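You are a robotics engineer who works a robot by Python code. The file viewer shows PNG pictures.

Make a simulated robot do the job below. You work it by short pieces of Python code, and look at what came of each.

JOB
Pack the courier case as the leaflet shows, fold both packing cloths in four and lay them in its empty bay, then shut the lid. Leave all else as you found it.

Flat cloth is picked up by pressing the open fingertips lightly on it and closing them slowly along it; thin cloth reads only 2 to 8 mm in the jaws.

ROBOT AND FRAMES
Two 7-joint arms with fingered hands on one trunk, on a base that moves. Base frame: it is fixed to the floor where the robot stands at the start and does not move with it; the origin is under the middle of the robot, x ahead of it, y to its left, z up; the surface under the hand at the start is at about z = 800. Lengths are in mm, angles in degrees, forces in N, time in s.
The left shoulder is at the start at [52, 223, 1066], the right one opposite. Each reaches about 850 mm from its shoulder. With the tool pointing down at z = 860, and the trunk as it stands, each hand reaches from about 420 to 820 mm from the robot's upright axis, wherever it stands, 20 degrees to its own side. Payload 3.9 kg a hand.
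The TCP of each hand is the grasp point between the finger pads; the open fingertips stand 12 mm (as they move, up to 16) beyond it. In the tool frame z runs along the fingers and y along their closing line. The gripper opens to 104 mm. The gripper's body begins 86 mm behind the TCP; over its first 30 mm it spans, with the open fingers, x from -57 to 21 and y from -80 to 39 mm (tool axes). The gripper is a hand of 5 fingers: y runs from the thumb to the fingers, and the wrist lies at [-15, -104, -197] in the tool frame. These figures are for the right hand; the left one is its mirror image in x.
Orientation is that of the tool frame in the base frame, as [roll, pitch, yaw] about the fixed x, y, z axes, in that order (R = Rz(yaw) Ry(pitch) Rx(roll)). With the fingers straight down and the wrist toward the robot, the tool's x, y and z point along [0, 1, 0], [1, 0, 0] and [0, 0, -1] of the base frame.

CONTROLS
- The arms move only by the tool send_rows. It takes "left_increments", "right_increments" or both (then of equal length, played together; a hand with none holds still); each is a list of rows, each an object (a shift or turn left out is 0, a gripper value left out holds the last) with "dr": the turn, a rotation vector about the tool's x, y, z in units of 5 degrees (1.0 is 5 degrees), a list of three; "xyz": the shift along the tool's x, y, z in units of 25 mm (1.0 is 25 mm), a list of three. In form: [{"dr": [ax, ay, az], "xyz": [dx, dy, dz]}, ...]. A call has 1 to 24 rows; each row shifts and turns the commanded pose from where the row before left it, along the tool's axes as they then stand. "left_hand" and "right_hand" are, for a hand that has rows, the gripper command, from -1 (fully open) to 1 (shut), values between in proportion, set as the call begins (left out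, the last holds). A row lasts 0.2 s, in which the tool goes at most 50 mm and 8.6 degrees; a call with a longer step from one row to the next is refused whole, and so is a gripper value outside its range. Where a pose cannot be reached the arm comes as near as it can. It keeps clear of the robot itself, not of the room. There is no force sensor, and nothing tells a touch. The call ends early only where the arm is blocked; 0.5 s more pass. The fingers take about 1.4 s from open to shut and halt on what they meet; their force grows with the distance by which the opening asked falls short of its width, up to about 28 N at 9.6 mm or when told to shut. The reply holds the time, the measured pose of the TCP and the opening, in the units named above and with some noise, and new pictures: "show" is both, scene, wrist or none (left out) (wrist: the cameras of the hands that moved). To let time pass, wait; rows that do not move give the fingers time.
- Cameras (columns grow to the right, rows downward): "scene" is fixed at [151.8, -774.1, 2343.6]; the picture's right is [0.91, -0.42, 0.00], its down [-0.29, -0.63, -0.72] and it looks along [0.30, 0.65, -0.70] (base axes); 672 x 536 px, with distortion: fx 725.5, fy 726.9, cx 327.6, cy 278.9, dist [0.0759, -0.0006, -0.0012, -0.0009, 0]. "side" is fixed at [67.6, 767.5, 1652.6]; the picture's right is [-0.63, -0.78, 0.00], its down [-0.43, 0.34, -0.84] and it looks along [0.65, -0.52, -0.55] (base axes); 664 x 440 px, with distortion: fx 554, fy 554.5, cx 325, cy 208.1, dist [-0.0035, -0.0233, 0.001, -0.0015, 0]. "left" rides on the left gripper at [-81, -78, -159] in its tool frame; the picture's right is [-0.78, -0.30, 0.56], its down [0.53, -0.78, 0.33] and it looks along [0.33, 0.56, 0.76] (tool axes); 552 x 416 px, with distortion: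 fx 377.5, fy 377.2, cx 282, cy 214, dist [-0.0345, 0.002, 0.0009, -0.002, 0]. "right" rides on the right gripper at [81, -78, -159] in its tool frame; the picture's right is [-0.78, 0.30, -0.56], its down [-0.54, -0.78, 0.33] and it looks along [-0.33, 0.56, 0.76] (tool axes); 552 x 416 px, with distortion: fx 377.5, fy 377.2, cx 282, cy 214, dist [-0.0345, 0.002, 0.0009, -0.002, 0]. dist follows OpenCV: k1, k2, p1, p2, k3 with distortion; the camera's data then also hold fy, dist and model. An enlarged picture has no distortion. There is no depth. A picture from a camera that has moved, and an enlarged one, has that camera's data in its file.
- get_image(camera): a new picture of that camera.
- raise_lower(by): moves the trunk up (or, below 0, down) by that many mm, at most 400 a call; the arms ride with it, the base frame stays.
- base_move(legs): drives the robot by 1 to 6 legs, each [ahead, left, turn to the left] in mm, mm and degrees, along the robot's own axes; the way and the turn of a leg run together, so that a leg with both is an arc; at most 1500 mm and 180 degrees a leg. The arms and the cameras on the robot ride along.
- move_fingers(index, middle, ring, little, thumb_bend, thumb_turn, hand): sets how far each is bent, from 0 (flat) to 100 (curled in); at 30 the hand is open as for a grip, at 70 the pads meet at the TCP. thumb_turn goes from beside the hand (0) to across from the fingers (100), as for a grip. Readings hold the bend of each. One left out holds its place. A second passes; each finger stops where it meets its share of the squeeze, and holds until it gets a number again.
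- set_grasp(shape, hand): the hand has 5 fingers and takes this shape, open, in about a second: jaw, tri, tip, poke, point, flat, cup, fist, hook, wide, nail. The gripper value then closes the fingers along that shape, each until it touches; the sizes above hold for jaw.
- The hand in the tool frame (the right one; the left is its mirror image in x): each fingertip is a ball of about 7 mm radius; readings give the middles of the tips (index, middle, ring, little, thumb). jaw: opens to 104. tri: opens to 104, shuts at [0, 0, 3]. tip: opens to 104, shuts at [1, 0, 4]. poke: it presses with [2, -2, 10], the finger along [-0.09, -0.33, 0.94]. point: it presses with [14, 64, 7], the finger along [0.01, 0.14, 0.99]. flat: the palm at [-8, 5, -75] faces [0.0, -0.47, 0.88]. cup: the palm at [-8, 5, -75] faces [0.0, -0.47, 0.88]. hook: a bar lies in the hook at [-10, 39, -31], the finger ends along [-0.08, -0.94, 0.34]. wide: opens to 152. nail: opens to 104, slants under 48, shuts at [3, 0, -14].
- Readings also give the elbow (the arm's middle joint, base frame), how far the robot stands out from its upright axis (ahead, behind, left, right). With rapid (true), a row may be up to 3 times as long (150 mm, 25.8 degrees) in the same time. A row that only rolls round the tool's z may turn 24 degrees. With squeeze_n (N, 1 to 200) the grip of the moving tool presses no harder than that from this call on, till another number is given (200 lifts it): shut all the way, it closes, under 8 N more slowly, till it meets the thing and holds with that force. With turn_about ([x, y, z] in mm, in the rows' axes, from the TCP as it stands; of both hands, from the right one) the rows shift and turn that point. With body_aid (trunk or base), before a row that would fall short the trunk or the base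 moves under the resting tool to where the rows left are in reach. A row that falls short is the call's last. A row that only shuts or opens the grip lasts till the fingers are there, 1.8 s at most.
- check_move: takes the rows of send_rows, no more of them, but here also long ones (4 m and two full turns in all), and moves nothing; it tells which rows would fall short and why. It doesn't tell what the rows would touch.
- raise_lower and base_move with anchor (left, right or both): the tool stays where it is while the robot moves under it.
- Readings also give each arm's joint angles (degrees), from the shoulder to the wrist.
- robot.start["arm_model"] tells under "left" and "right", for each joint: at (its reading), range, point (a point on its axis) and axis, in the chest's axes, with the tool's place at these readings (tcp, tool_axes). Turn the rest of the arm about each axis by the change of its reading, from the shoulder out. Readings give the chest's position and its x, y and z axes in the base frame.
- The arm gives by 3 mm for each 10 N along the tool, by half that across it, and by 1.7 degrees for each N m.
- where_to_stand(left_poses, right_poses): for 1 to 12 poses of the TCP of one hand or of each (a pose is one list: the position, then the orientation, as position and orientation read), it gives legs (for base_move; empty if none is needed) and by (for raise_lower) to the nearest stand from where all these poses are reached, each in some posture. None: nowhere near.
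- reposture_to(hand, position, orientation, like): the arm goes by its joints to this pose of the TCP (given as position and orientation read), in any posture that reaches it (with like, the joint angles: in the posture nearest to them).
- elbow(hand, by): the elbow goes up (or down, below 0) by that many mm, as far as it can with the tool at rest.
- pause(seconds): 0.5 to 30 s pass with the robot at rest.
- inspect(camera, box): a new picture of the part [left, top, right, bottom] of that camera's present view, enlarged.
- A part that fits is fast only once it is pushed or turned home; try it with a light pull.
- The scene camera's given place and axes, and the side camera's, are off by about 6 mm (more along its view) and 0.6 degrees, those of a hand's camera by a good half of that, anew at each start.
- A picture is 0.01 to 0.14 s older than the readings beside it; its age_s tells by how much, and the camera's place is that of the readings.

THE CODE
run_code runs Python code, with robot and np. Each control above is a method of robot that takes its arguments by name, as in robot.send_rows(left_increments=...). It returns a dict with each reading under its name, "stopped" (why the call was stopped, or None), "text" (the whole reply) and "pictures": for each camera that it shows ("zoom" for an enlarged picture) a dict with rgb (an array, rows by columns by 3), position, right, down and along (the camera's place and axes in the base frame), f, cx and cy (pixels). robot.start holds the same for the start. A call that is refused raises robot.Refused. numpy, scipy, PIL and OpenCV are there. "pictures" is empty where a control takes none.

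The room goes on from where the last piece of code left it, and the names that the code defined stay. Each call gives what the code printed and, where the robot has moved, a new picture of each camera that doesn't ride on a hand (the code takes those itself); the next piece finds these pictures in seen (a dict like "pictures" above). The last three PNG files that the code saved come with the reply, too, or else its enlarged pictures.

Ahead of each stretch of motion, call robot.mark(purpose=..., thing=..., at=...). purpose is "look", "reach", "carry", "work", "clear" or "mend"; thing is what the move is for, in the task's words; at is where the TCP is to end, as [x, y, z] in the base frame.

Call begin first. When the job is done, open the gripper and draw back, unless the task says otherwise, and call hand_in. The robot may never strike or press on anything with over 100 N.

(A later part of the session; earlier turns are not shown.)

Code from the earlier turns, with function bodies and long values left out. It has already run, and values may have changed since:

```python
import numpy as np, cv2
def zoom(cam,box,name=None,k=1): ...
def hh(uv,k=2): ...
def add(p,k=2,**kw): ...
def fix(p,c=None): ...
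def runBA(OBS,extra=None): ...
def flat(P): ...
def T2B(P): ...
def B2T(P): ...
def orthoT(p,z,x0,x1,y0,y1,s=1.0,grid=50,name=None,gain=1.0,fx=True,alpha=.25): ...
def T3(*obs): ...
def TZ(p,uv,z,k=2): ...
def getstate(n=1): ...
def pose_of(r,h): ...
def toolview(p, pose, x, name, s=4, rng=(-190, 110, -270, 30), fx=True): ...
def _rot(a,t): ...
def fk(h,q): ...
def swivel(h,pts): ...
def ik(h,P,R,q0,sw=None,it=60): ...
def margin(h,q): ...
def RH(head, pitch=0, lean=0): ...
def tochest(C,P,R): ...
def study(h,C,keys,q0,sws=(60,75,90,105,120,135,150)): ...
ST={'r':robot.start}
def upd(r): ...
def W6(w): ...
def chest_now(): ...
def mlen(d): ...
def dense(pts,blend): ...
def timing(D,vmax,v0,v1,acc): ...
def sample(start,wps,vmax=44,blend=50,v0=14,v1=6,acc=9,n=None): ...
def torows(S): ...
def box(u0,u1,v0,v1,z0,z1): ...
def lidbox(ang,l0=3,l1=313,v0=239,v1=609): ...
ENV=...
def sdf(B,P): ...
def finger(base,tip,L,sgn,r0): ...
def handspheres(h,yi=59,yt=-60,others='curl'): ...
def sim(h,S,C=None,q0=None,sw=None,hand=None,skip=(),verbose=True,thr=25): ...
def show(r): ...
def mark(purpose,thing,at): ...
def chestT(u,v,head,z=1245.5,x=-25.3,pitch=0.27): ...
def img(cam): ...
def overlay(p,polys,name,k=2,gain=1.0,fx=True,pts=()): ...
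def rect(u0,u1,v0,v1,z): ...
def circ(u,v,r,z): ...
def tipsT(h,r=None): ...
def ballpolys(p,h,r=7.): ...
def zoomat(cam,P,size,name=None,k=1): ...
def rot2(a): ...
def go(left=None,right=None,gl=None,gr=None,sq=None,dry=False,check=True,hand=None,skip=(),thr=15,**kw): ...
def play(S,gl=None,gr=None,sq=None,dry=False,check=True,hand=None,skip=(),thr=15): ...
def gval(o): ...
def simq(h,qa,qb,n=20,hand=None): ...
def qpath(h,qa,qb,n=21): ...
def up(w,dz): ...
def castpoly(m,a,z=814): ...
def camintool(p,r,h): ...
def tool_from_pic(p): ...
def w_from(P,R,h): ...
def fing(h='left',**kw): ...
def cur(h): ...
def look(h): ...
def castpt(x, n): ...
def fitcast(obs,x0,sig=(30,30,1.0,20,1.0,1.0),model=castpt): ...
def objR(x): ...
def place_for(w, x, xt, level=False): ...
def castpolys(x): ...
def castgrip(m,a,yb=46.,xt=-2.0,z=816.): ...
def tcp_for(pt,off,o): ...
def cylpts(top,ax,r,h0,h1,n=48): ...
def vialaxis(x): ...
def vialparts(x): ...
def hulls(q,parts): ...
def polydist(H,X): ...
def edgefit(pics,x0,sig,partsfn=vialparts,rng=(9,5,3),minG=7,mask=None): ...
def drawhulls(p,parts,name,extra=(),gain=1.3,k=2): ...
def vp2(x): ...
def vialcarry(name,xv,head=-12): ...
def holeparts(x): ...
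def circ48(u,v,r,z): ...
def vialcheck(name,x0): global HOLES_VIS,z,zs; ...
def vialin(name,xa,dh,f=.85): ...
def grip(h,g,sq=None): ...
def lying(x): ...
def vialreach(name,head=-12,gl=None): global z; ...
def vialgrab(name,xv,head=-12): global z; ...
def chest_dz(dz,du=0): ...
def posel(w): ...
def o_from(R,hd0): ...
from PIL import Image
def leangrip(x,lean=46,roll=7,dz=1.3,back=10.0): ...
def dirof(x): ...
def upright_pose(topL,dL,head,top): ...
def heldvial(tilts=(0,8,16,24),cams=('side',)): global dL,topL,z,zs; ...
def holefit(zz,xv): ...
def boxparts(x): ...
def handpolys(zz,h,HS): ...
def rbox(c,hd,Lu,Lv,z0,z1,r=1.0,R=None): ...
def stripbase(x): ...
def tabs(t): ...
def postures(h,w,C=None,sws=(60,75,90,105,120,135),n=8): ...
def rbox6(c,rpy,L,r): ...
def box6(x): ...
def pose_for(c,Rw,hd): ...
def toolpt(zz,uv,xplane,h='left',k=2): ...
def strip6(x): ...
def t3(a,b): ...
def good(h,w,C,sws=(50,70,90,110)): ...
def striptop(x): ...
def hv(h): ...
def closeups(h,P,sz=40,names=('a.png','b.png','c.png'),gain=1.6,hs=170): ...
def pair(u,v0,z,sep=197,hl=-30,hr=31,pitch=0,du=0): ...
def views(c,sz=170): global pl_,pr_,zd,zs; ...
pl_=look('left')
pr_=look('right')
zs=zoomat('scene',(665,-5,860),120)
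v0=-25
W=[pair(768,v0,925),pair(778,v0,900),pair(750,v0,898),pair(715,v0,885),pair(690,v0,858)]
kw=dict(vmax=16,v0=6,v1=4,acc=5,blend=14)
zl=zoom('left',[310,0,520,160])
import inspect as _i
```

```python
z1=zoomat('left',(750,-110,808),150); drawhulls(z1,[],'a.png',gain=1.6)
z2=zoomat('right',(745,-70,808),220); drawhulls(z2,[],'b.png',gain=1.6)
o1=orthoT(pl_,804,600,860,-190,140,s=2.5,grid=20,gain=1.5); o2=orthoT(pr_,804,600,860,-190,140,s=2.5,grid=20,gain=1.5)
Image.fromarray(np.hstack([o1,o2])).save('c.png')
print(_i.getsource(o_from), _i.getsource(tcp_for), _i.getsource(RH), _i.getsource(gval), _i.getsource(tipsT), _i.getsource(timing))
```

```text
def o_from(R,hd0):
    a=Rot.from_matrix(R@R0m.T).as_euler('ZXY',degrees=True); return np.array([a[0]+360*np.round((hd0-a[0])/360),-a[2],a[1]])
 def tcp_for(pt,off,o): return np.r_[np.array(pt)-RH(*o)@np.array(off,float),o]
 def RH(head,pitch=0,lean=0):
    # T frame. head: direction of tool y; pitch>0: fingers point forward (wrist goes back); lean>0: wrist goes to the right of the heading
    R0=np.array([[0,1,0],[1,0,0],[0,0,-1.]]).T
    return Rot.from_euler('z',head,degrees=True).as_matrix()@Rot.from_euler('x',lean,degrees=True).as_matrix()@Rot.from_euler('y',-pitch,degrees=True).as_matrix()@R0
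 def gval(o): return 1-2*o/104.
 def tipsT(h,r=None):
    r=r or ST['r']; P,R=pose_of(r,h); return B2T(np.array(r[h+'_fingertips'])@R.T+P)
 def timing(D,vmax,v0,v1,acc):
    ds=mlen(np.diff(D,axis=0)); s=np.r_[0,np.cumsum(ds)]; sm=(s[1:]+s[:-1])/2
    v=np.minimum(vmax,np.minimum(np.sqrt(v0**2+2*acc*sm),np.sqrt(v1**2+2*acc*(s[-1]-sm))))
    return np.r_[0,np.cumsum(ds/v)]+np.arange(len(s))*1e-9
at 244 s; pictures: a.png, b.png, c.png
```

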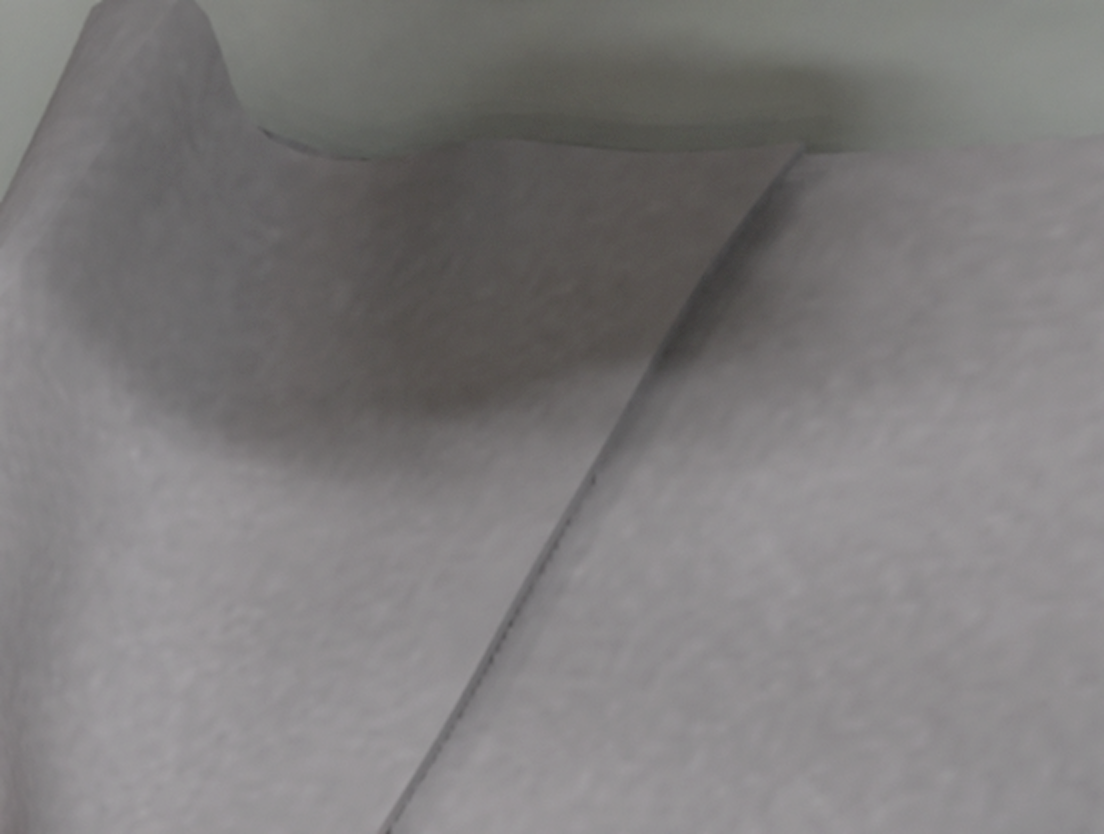

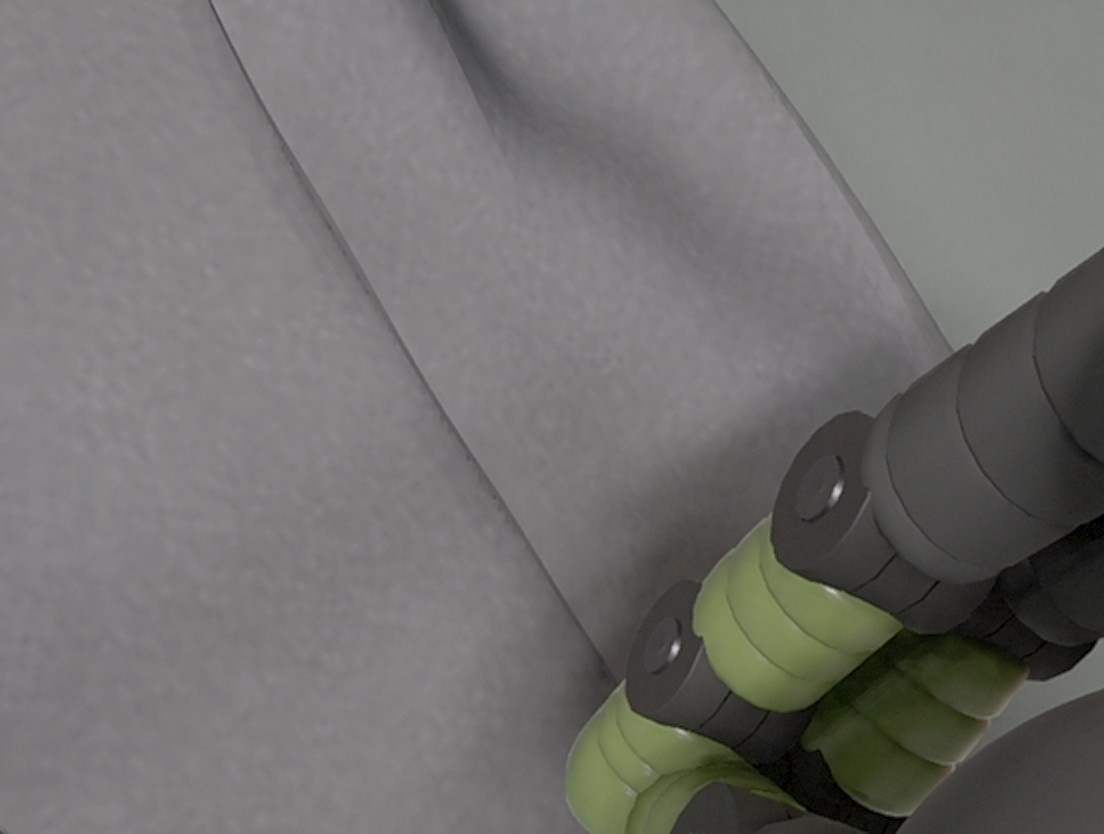

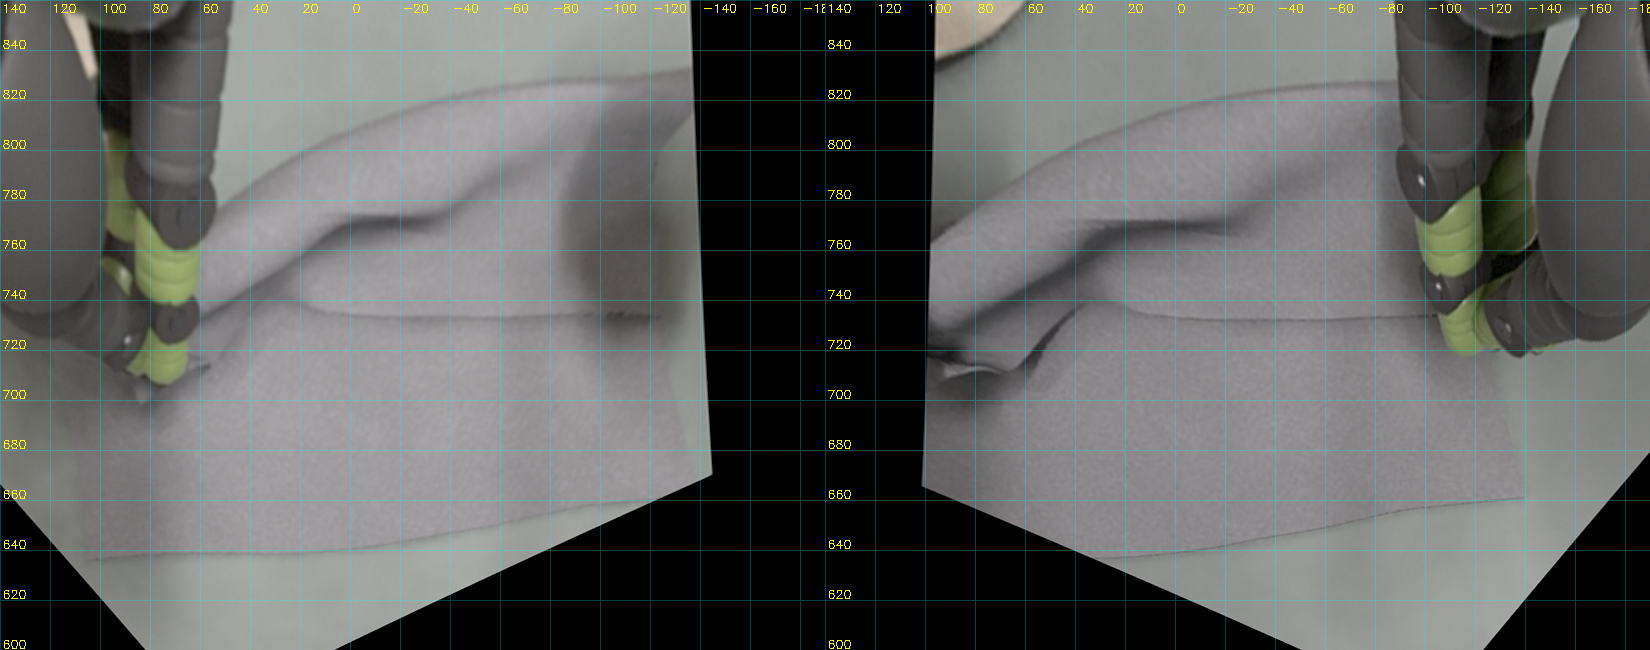

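```python
ENV.pop('greycloth',None); ENV.pop('beigecloth',None)
print(np.array(ST['r']['right_fingertips']), np.array(ST['r']['left_fingertips']))
wr=[np.r_[735,-109,848,31,0,0],np.r_[746,-106,830,31,0,0],np.r_[746,-106,813.6,31,0,0]]
mark('mend','grey packing cloth, loose corner',wr[-1])
go(right=wr,vmax=30,v1=3,acc=6,blend=20)
pr_=look('right'); print(cur('right'), tipsT('right'))
z1=zoomat('left',(740,-110,808),170); drawhulls(z1,[],'a.png',gain=1.6)
z2=zoomat('right',(740,-105,808),200); drawhulls(z2,[],'b.png',gain=1.6)
```

```text
[[  8.3   6.8   5.1]
 [ -9.5  -5.1  -1.5]
 [-24.8  -4.1 -65.1]
 [-36.5  -6.2 -69.7]
 [  2.3   4.2  -1. ]] [[-10.5  -2.    2.7]
 [ 10.    1.1   4.1]
 [ 25.   -4.1 -66. ]
 [ 36.9  -5.4 -71.4]
 [ -0.4  -3.4   1.9]]
t=245.8 rows=6 stopped=None
 right: [ 746.6 -105.8  813.6   30.9   -0.     0. ] err [ 0.6  0.2  0.  -0.1 -0.   0. ] open 0.1 q [  94   35 -122  101   45  -34   65] sw 113 elbow [ 544.1 -403.6 1168.7]
[ 745.5 -105.3  814.3   31.    -0.1   -0.1] [[ 748.5  -95.3  808.5]
 [ 747.1 -116.6  815.1]
 [ 755.8 -129.2  878.7]
 [ 760.  -140.3  883.3]
 [ 749.  -101.7  814.6]]
at 246 s; pictures: scene, side, a.png, b.png
```

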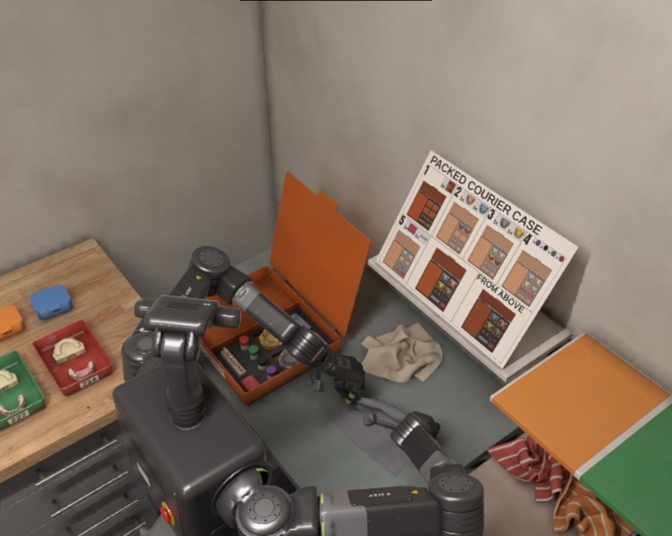

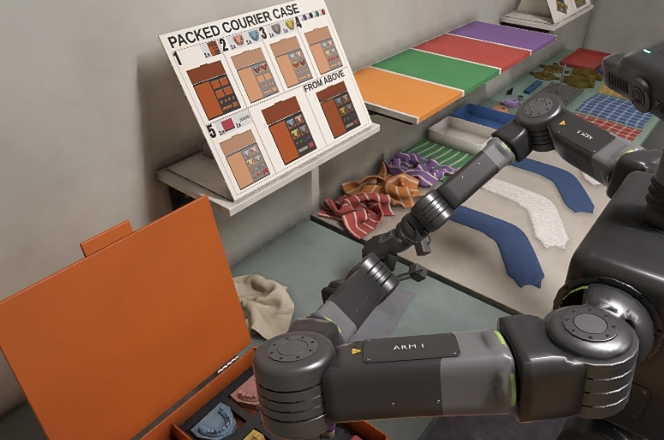

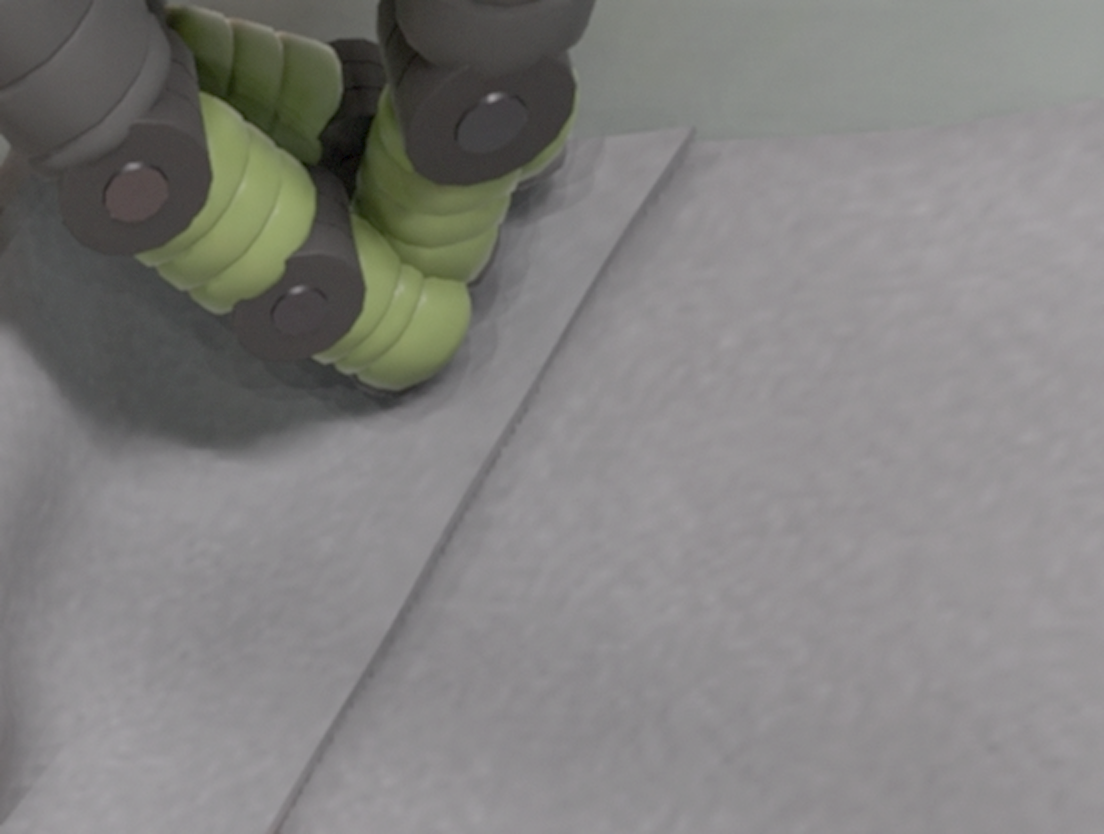

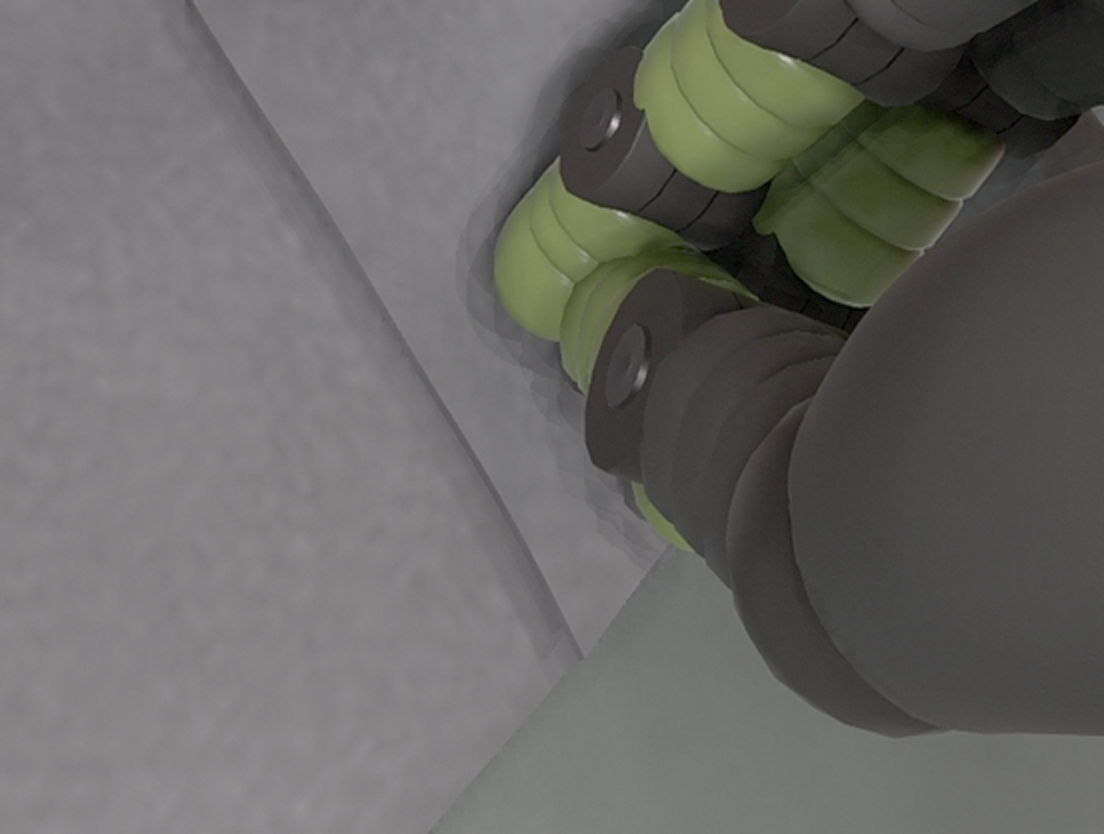

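```python
c=cur('right'); 
wr=[np.r_[c[0]-20,c[1]-4.5,c[2]+.3,31,0,0]]
mark('work','grey packing cloth, first fold',np.r_[674,-123,814])
go(right=wr,vmax=8,v0=5,v1=3,acc=3)
pr_=look('right'); pl_=look('left'); print(cur('right'), tipsT('right'))
z1=zoomat('left',(720,-110,808),230); drawhulls(z1,[],'a.png',gain=1.6)
drawhulls(pr_,[],'b.png',gain=1.6)
o1=orthoT(pl_,804,600,860,-190,140,s=2.5,grid=20,gain=1.5); o2=orthoT(pr_,804,600,860,-190,140,s=2.5,grid=20,gain=1.5)
Image.fromarray(np.hstack([o1,o2])).save('c.png')
```

```text
t=246.9 rows=4 stopped=None
 right: [ 727.1 -109.6  814.3   31.     0.4    0.2] err [ 1.6  0.2 -0.3 -0.   0.4  0.2] open 0.1 q [  93   38 -121  106   41  -37   67] sw 111 elbow [ 537.1 -418.6 1160.8]
[ 726.3 -110.2  814.3   31.     0.4    0.2] [[ 728.6  -98.   810.7]
 [ 727.6 -120.3  815.7]
 [ 736.1 -133.4  879.3]
 [ 740.3 -144.5  883.8]
 [ 729.5 -105.4  815.3]]
at 247 s; pictures: scene, side, a.png, b.png, c.png
```

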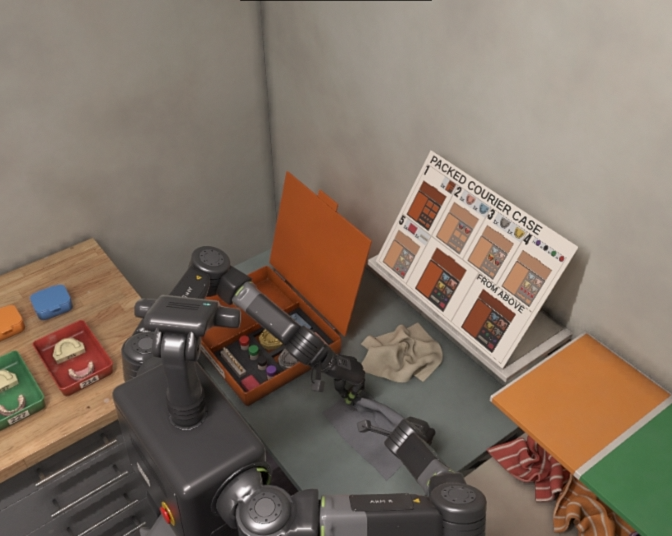

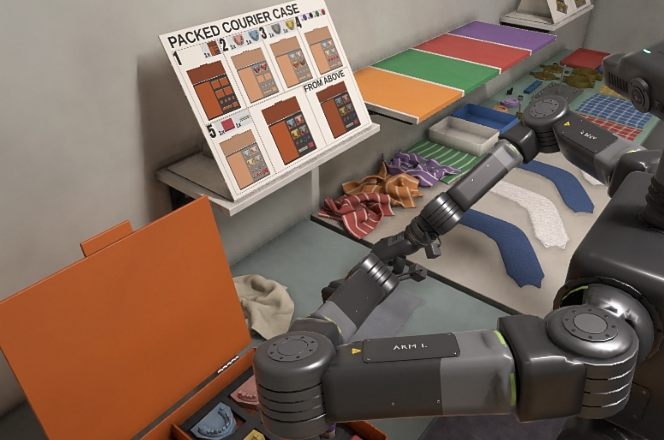

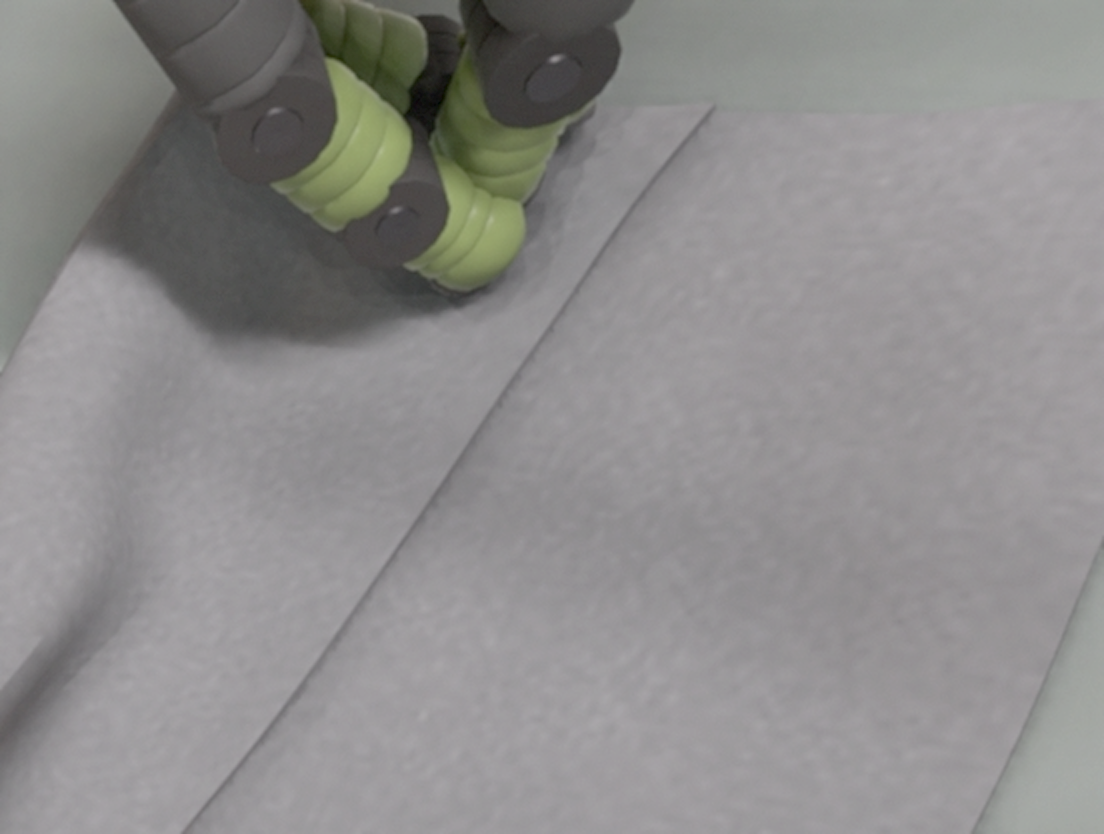

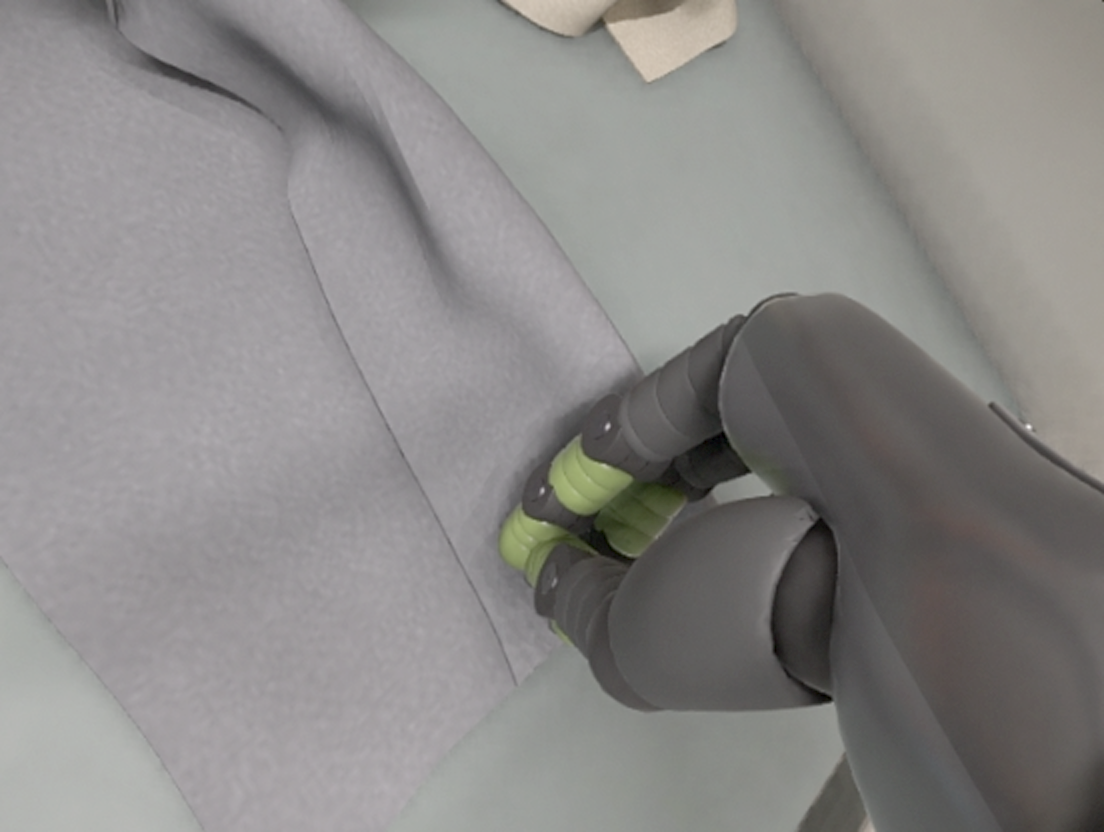

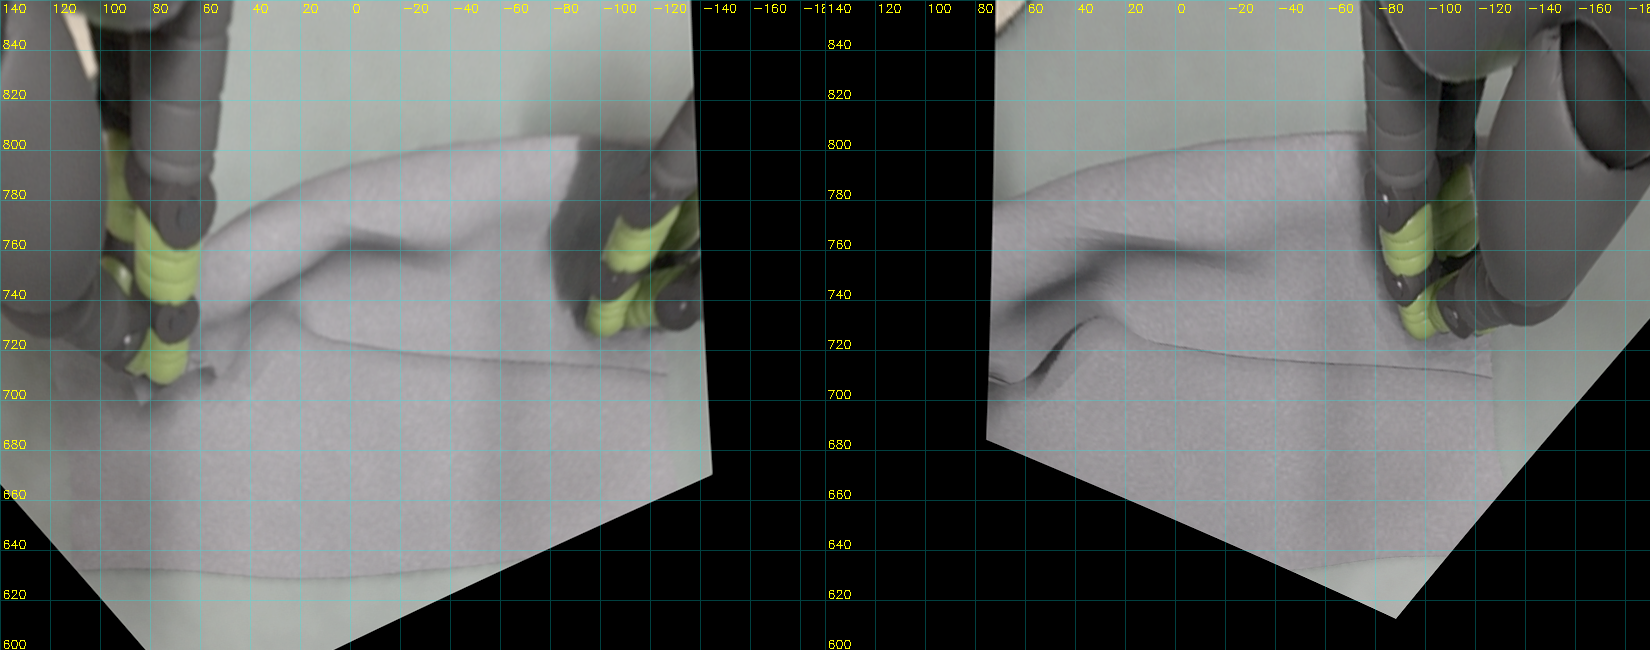

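```python
c=cur('right')
wr=[np.r_[c[0]+2,c[1],836,29,0,0],np.r_[755,-105,846,20,0,0],np.r_[779,-103,842,14,0,0]]
go(right=wr,dry=True,hand={'right':handspheres('right',25,-25,'tri')},skip=('table',))
mark('mend','grey packing cloth, fold loop',np.r_[779,-103,814.5])
S=sample(cur('right'),wr,vmax=25,blend=15,v0=10)
print(S)
play({'right':S[:3]}); play({'right':S[2:]},gr=gval(36))
pr_=look('right'); pl_=look('left'); print(cur('right'), tipsT('right'))
z1=zoomat('left',(760,-100,812),200); drawhulls(z1,[],'a.png',gain=1.6)
z2=zoomat('right',(770,-100,812),260); drawhulls(z2,[],'b.png',gain=1.6)
zs=zoomat('scene',(740,-60,810),150); drawhulls(zs,[],'c.png',gain=1.5)
```

```text
right n=5 margin(26, 'j3', 0) fails[] q_end [  95   31 -118   98   47  -47   78] {}
every row is in reach
right fingertips at the last pose, as now bent (base frame): [[786.0, 72.0, 838.0], [782.0, 51.0, 844.0], [791.0, 37.0, 907.0], [794.0, 26.0, 912.0], [786.0, 65.0, 843.0]]
[[ 726.3 -110.2  814.3   31.     0.4    0.2]
 [ 727.7 -110.1  826.4   29.8    0.2    0.1]
 [ 735.8 -108.7  838.8   26.5    0.     0. ]
 [ 747.8 -106.4  843.3   22.4    0.     0. ]
 [ 761.2 -104.5  844.7   18.5    0.     0. ]
 [ 772.5 -103.5  843.1   15.6    0.     0. ]
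 [ 779.  -103.   842.    14.     0.     0. ]]
t=247.8 rows=2 stopped=None
 right: [ 734.7 -107.8  839.3   26.5   -0.1    0.2] err [-1.1  0.9  0.5  0.  -0.1  0.2] open 0.1 q [  97   37 -121  107   45  -40   70] sw 112 elbow [ 538.5 -414.5 1182.6]
t=248.9 rows=4 stopped=None
 right: [ 778.8 -101.6  840.9   14.3   -0.3    0.1] err [-0.2  1.4 -1.1  0.3 -0.3  0.1] open 35.9 q [  95   31 -117   98   48  -47   76] sw 110 elbow [ 556.1 -383.7 1175.8]
[ 778.3 -102.1  841.    14.4   -0.3    0.1] [[ 800.9  -87.3  836.9]
 [ 805.  -105.1  836.2]
 [ 778.4 -127.2  896.9]
 [ 780.5 -138.2  902.5]
 [ 753.4 -108.4  837.7]]
at 249 s; pictures: scene, side, a.png, b.png, c.png
```

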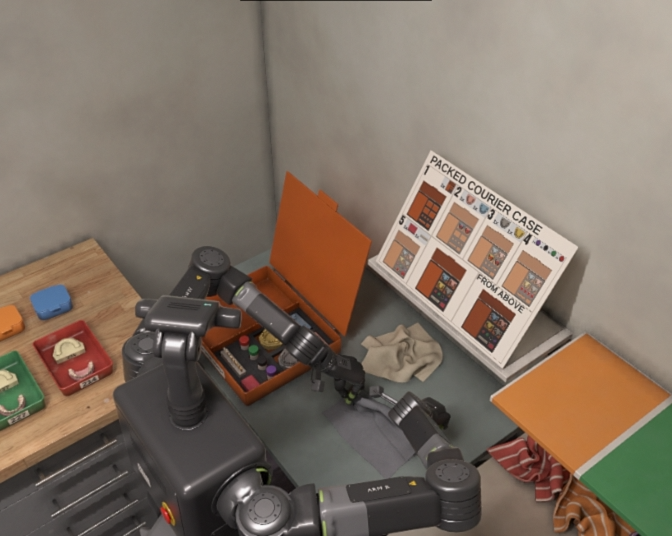

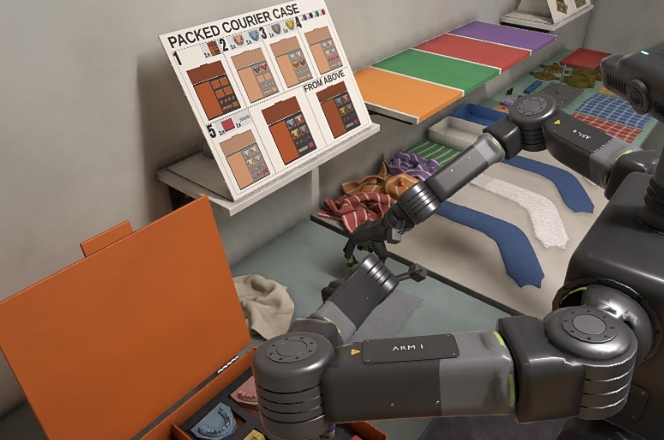

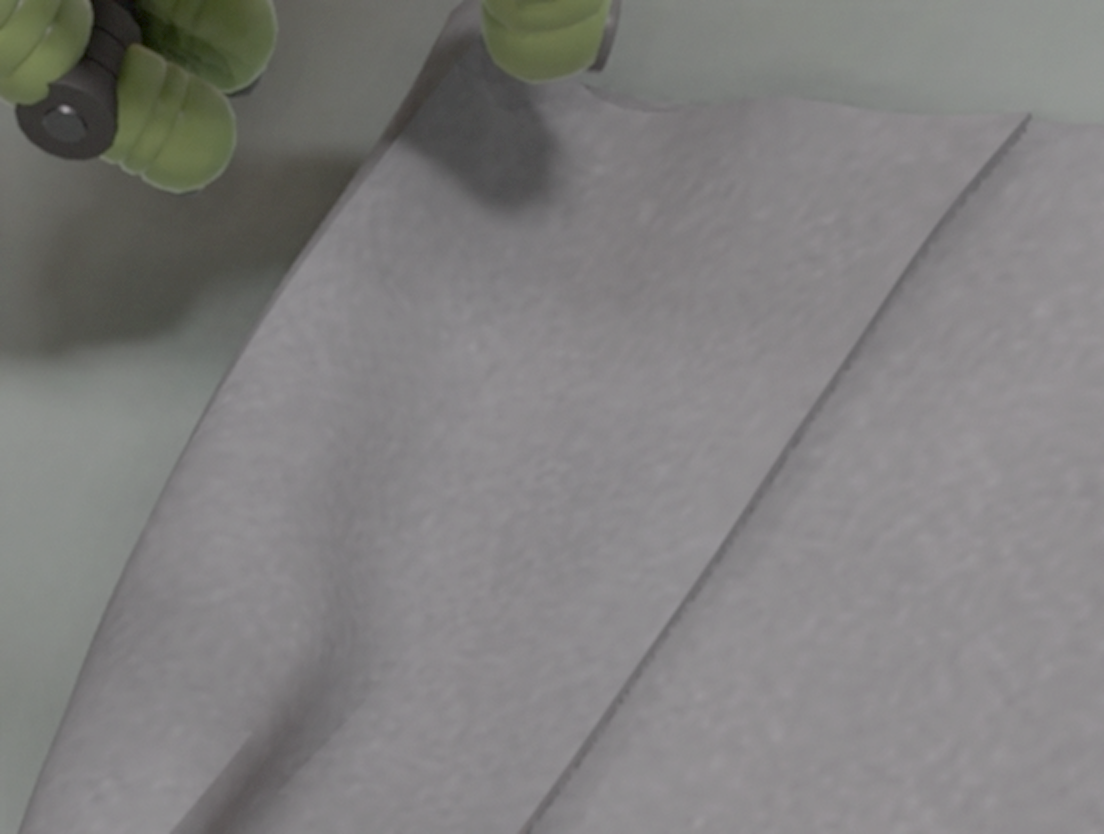

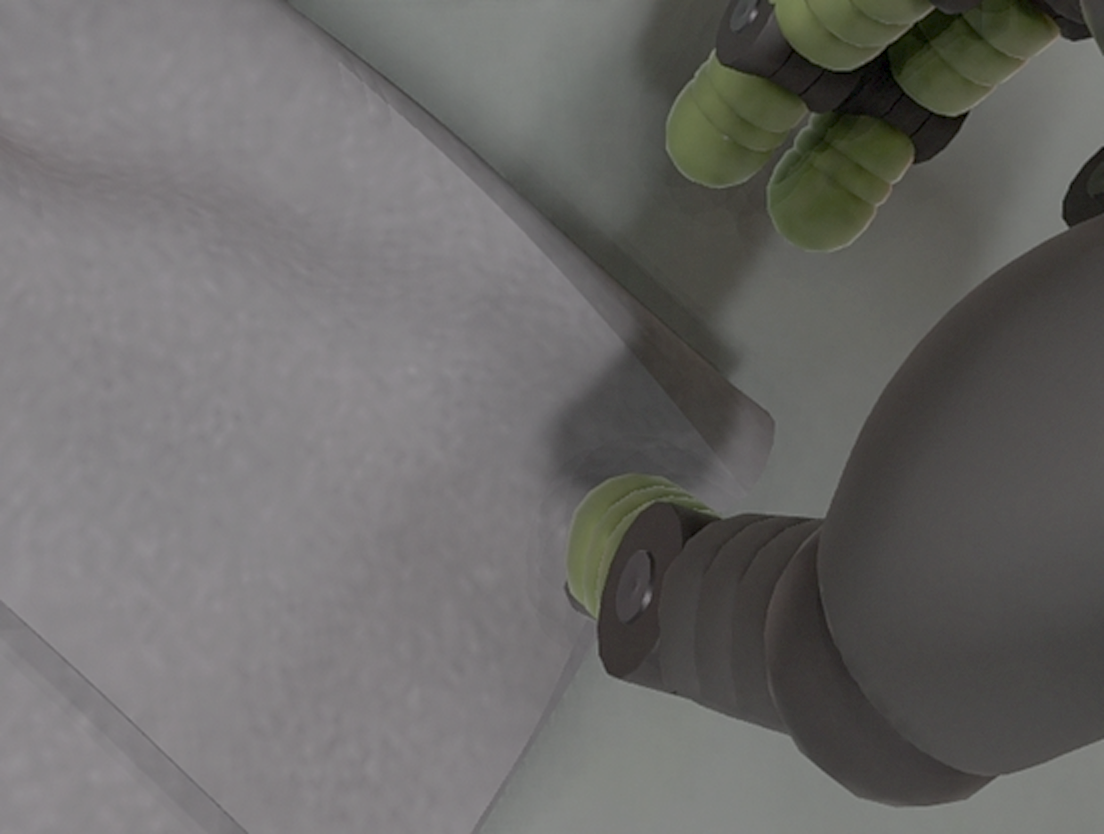

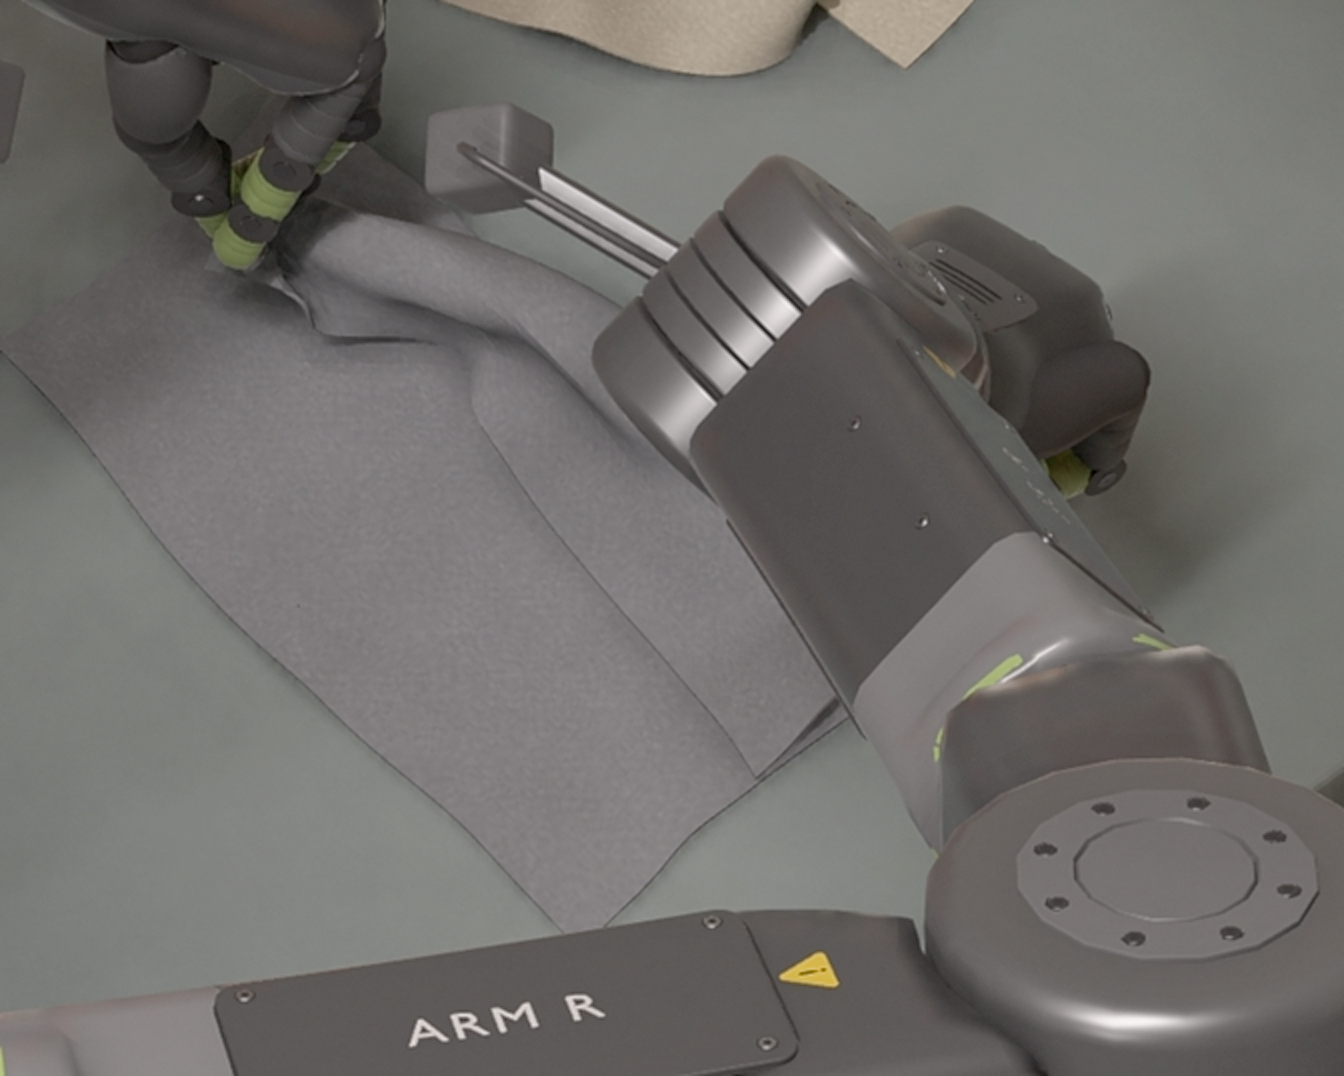

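```python
print('loop end', T3((z1,(462,2),2),(z2,(772,420),2)))
for z in (810,815,820,825): print(z, TZ(z1,(462,2),z), TZ(z2,(772,420),z), TZ(z2,(620,285),z), TZ(z1,(380,150),z))
print('corner', T3((z1,(1030,116),2),(zs,(758,777),2)))
print('lower L', TZ(zs,(0,350),802), 'lower R', TZ(zs,(585,948),802))
print(fix(pl_)['position'], B2T(fix(z1)['position']),B2T(fix(z2)['position']))
```

```text
loop end (array([ 785.1, -122. ,  823.1]), [[-3.5, 2.4], [0.8, 4.0]])
810 [ 798.3 -134.2  810. ] [ 793.1 -127.1  810. ] [791.4 -96.9 810. ] [ 796.9 -109.2  810. ]
815 [ 793.  -129.8  815. ] [ 790.4 -124.8  815. ] [788.6 -95.5 815. ] [ 791.6 -105.5  815. ]
820 [ 787.7 -125.5  820. ] [ 787.6 -122.6  820. ] [785.9 -94.  820. ] [ 786.3 -101.7  820. ]
825 [ 782.4 -121.2  825. ] [ 784.8 -120.4  825. ] [783.1 -92.6 825. ] [781.1 -98.  825. ]
corner (array([ 710.7, -126.2,  803.8]), [[-1.7, -0.5], [-0.5, 0.6]])
lower L [631.4 110.  802. ] lower R [ 641.3 -136.8  802. ]
[ 558.5  163.7 1015.5] [ 580.3   44.  1015.5] [ 686.7  -42.2 1000.6]
at 249 s; pictures: none, as the robot has not moved
```

```python
go(right=[np.r_[778,-104,815.5,14,0,0]],vmax=16,v0=10,v1=4,acc=5)
grip('right',1,7)
pr_=look('right'); pl_=look('left'); print(cur('right'), tipsT('right'))
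z1=zoomat('left',(760,-100,812),200); drawhulls(z1,[],'a.png',gain=1.6)
z2=zoomat('right',(770,-100,812),260); drawhulls(z2,[],'b.png',gain=1.6)
zs=zoomat('scene',(740,-60,810),150); drawhulls(zs,[],'c.png',gain=1.5)
```

```text
t=250.0 rows=3 stopped=None
 right: [ 778.9 -105.   814.4   13.8    0.2    0.1] err [ 0.9 -1.  -1.1 -0.2  0.2  0.1] open 35.9 q [  91   31 -118   96   43  -46   80] sw 110 elbow [ 559.4 -382.  1157.1]
t 251.4 None open 0.6 [8.9 7.4 5.4] [ -0.6 -10.2   3.3]
[ 777.4 -104.3  816.1   13.8    0.3    0.1] [[ 782.5  -92.9  812.1]
 [ 787.9 -109.1  812. ]
 [ 776.3 -129.   873.4]
 [ 778.3 -140.   879. ]
 [ 767.7 -106.3  814.2]]
at 252 s; pictures: scene, side, a.png, b.png, c.png
```

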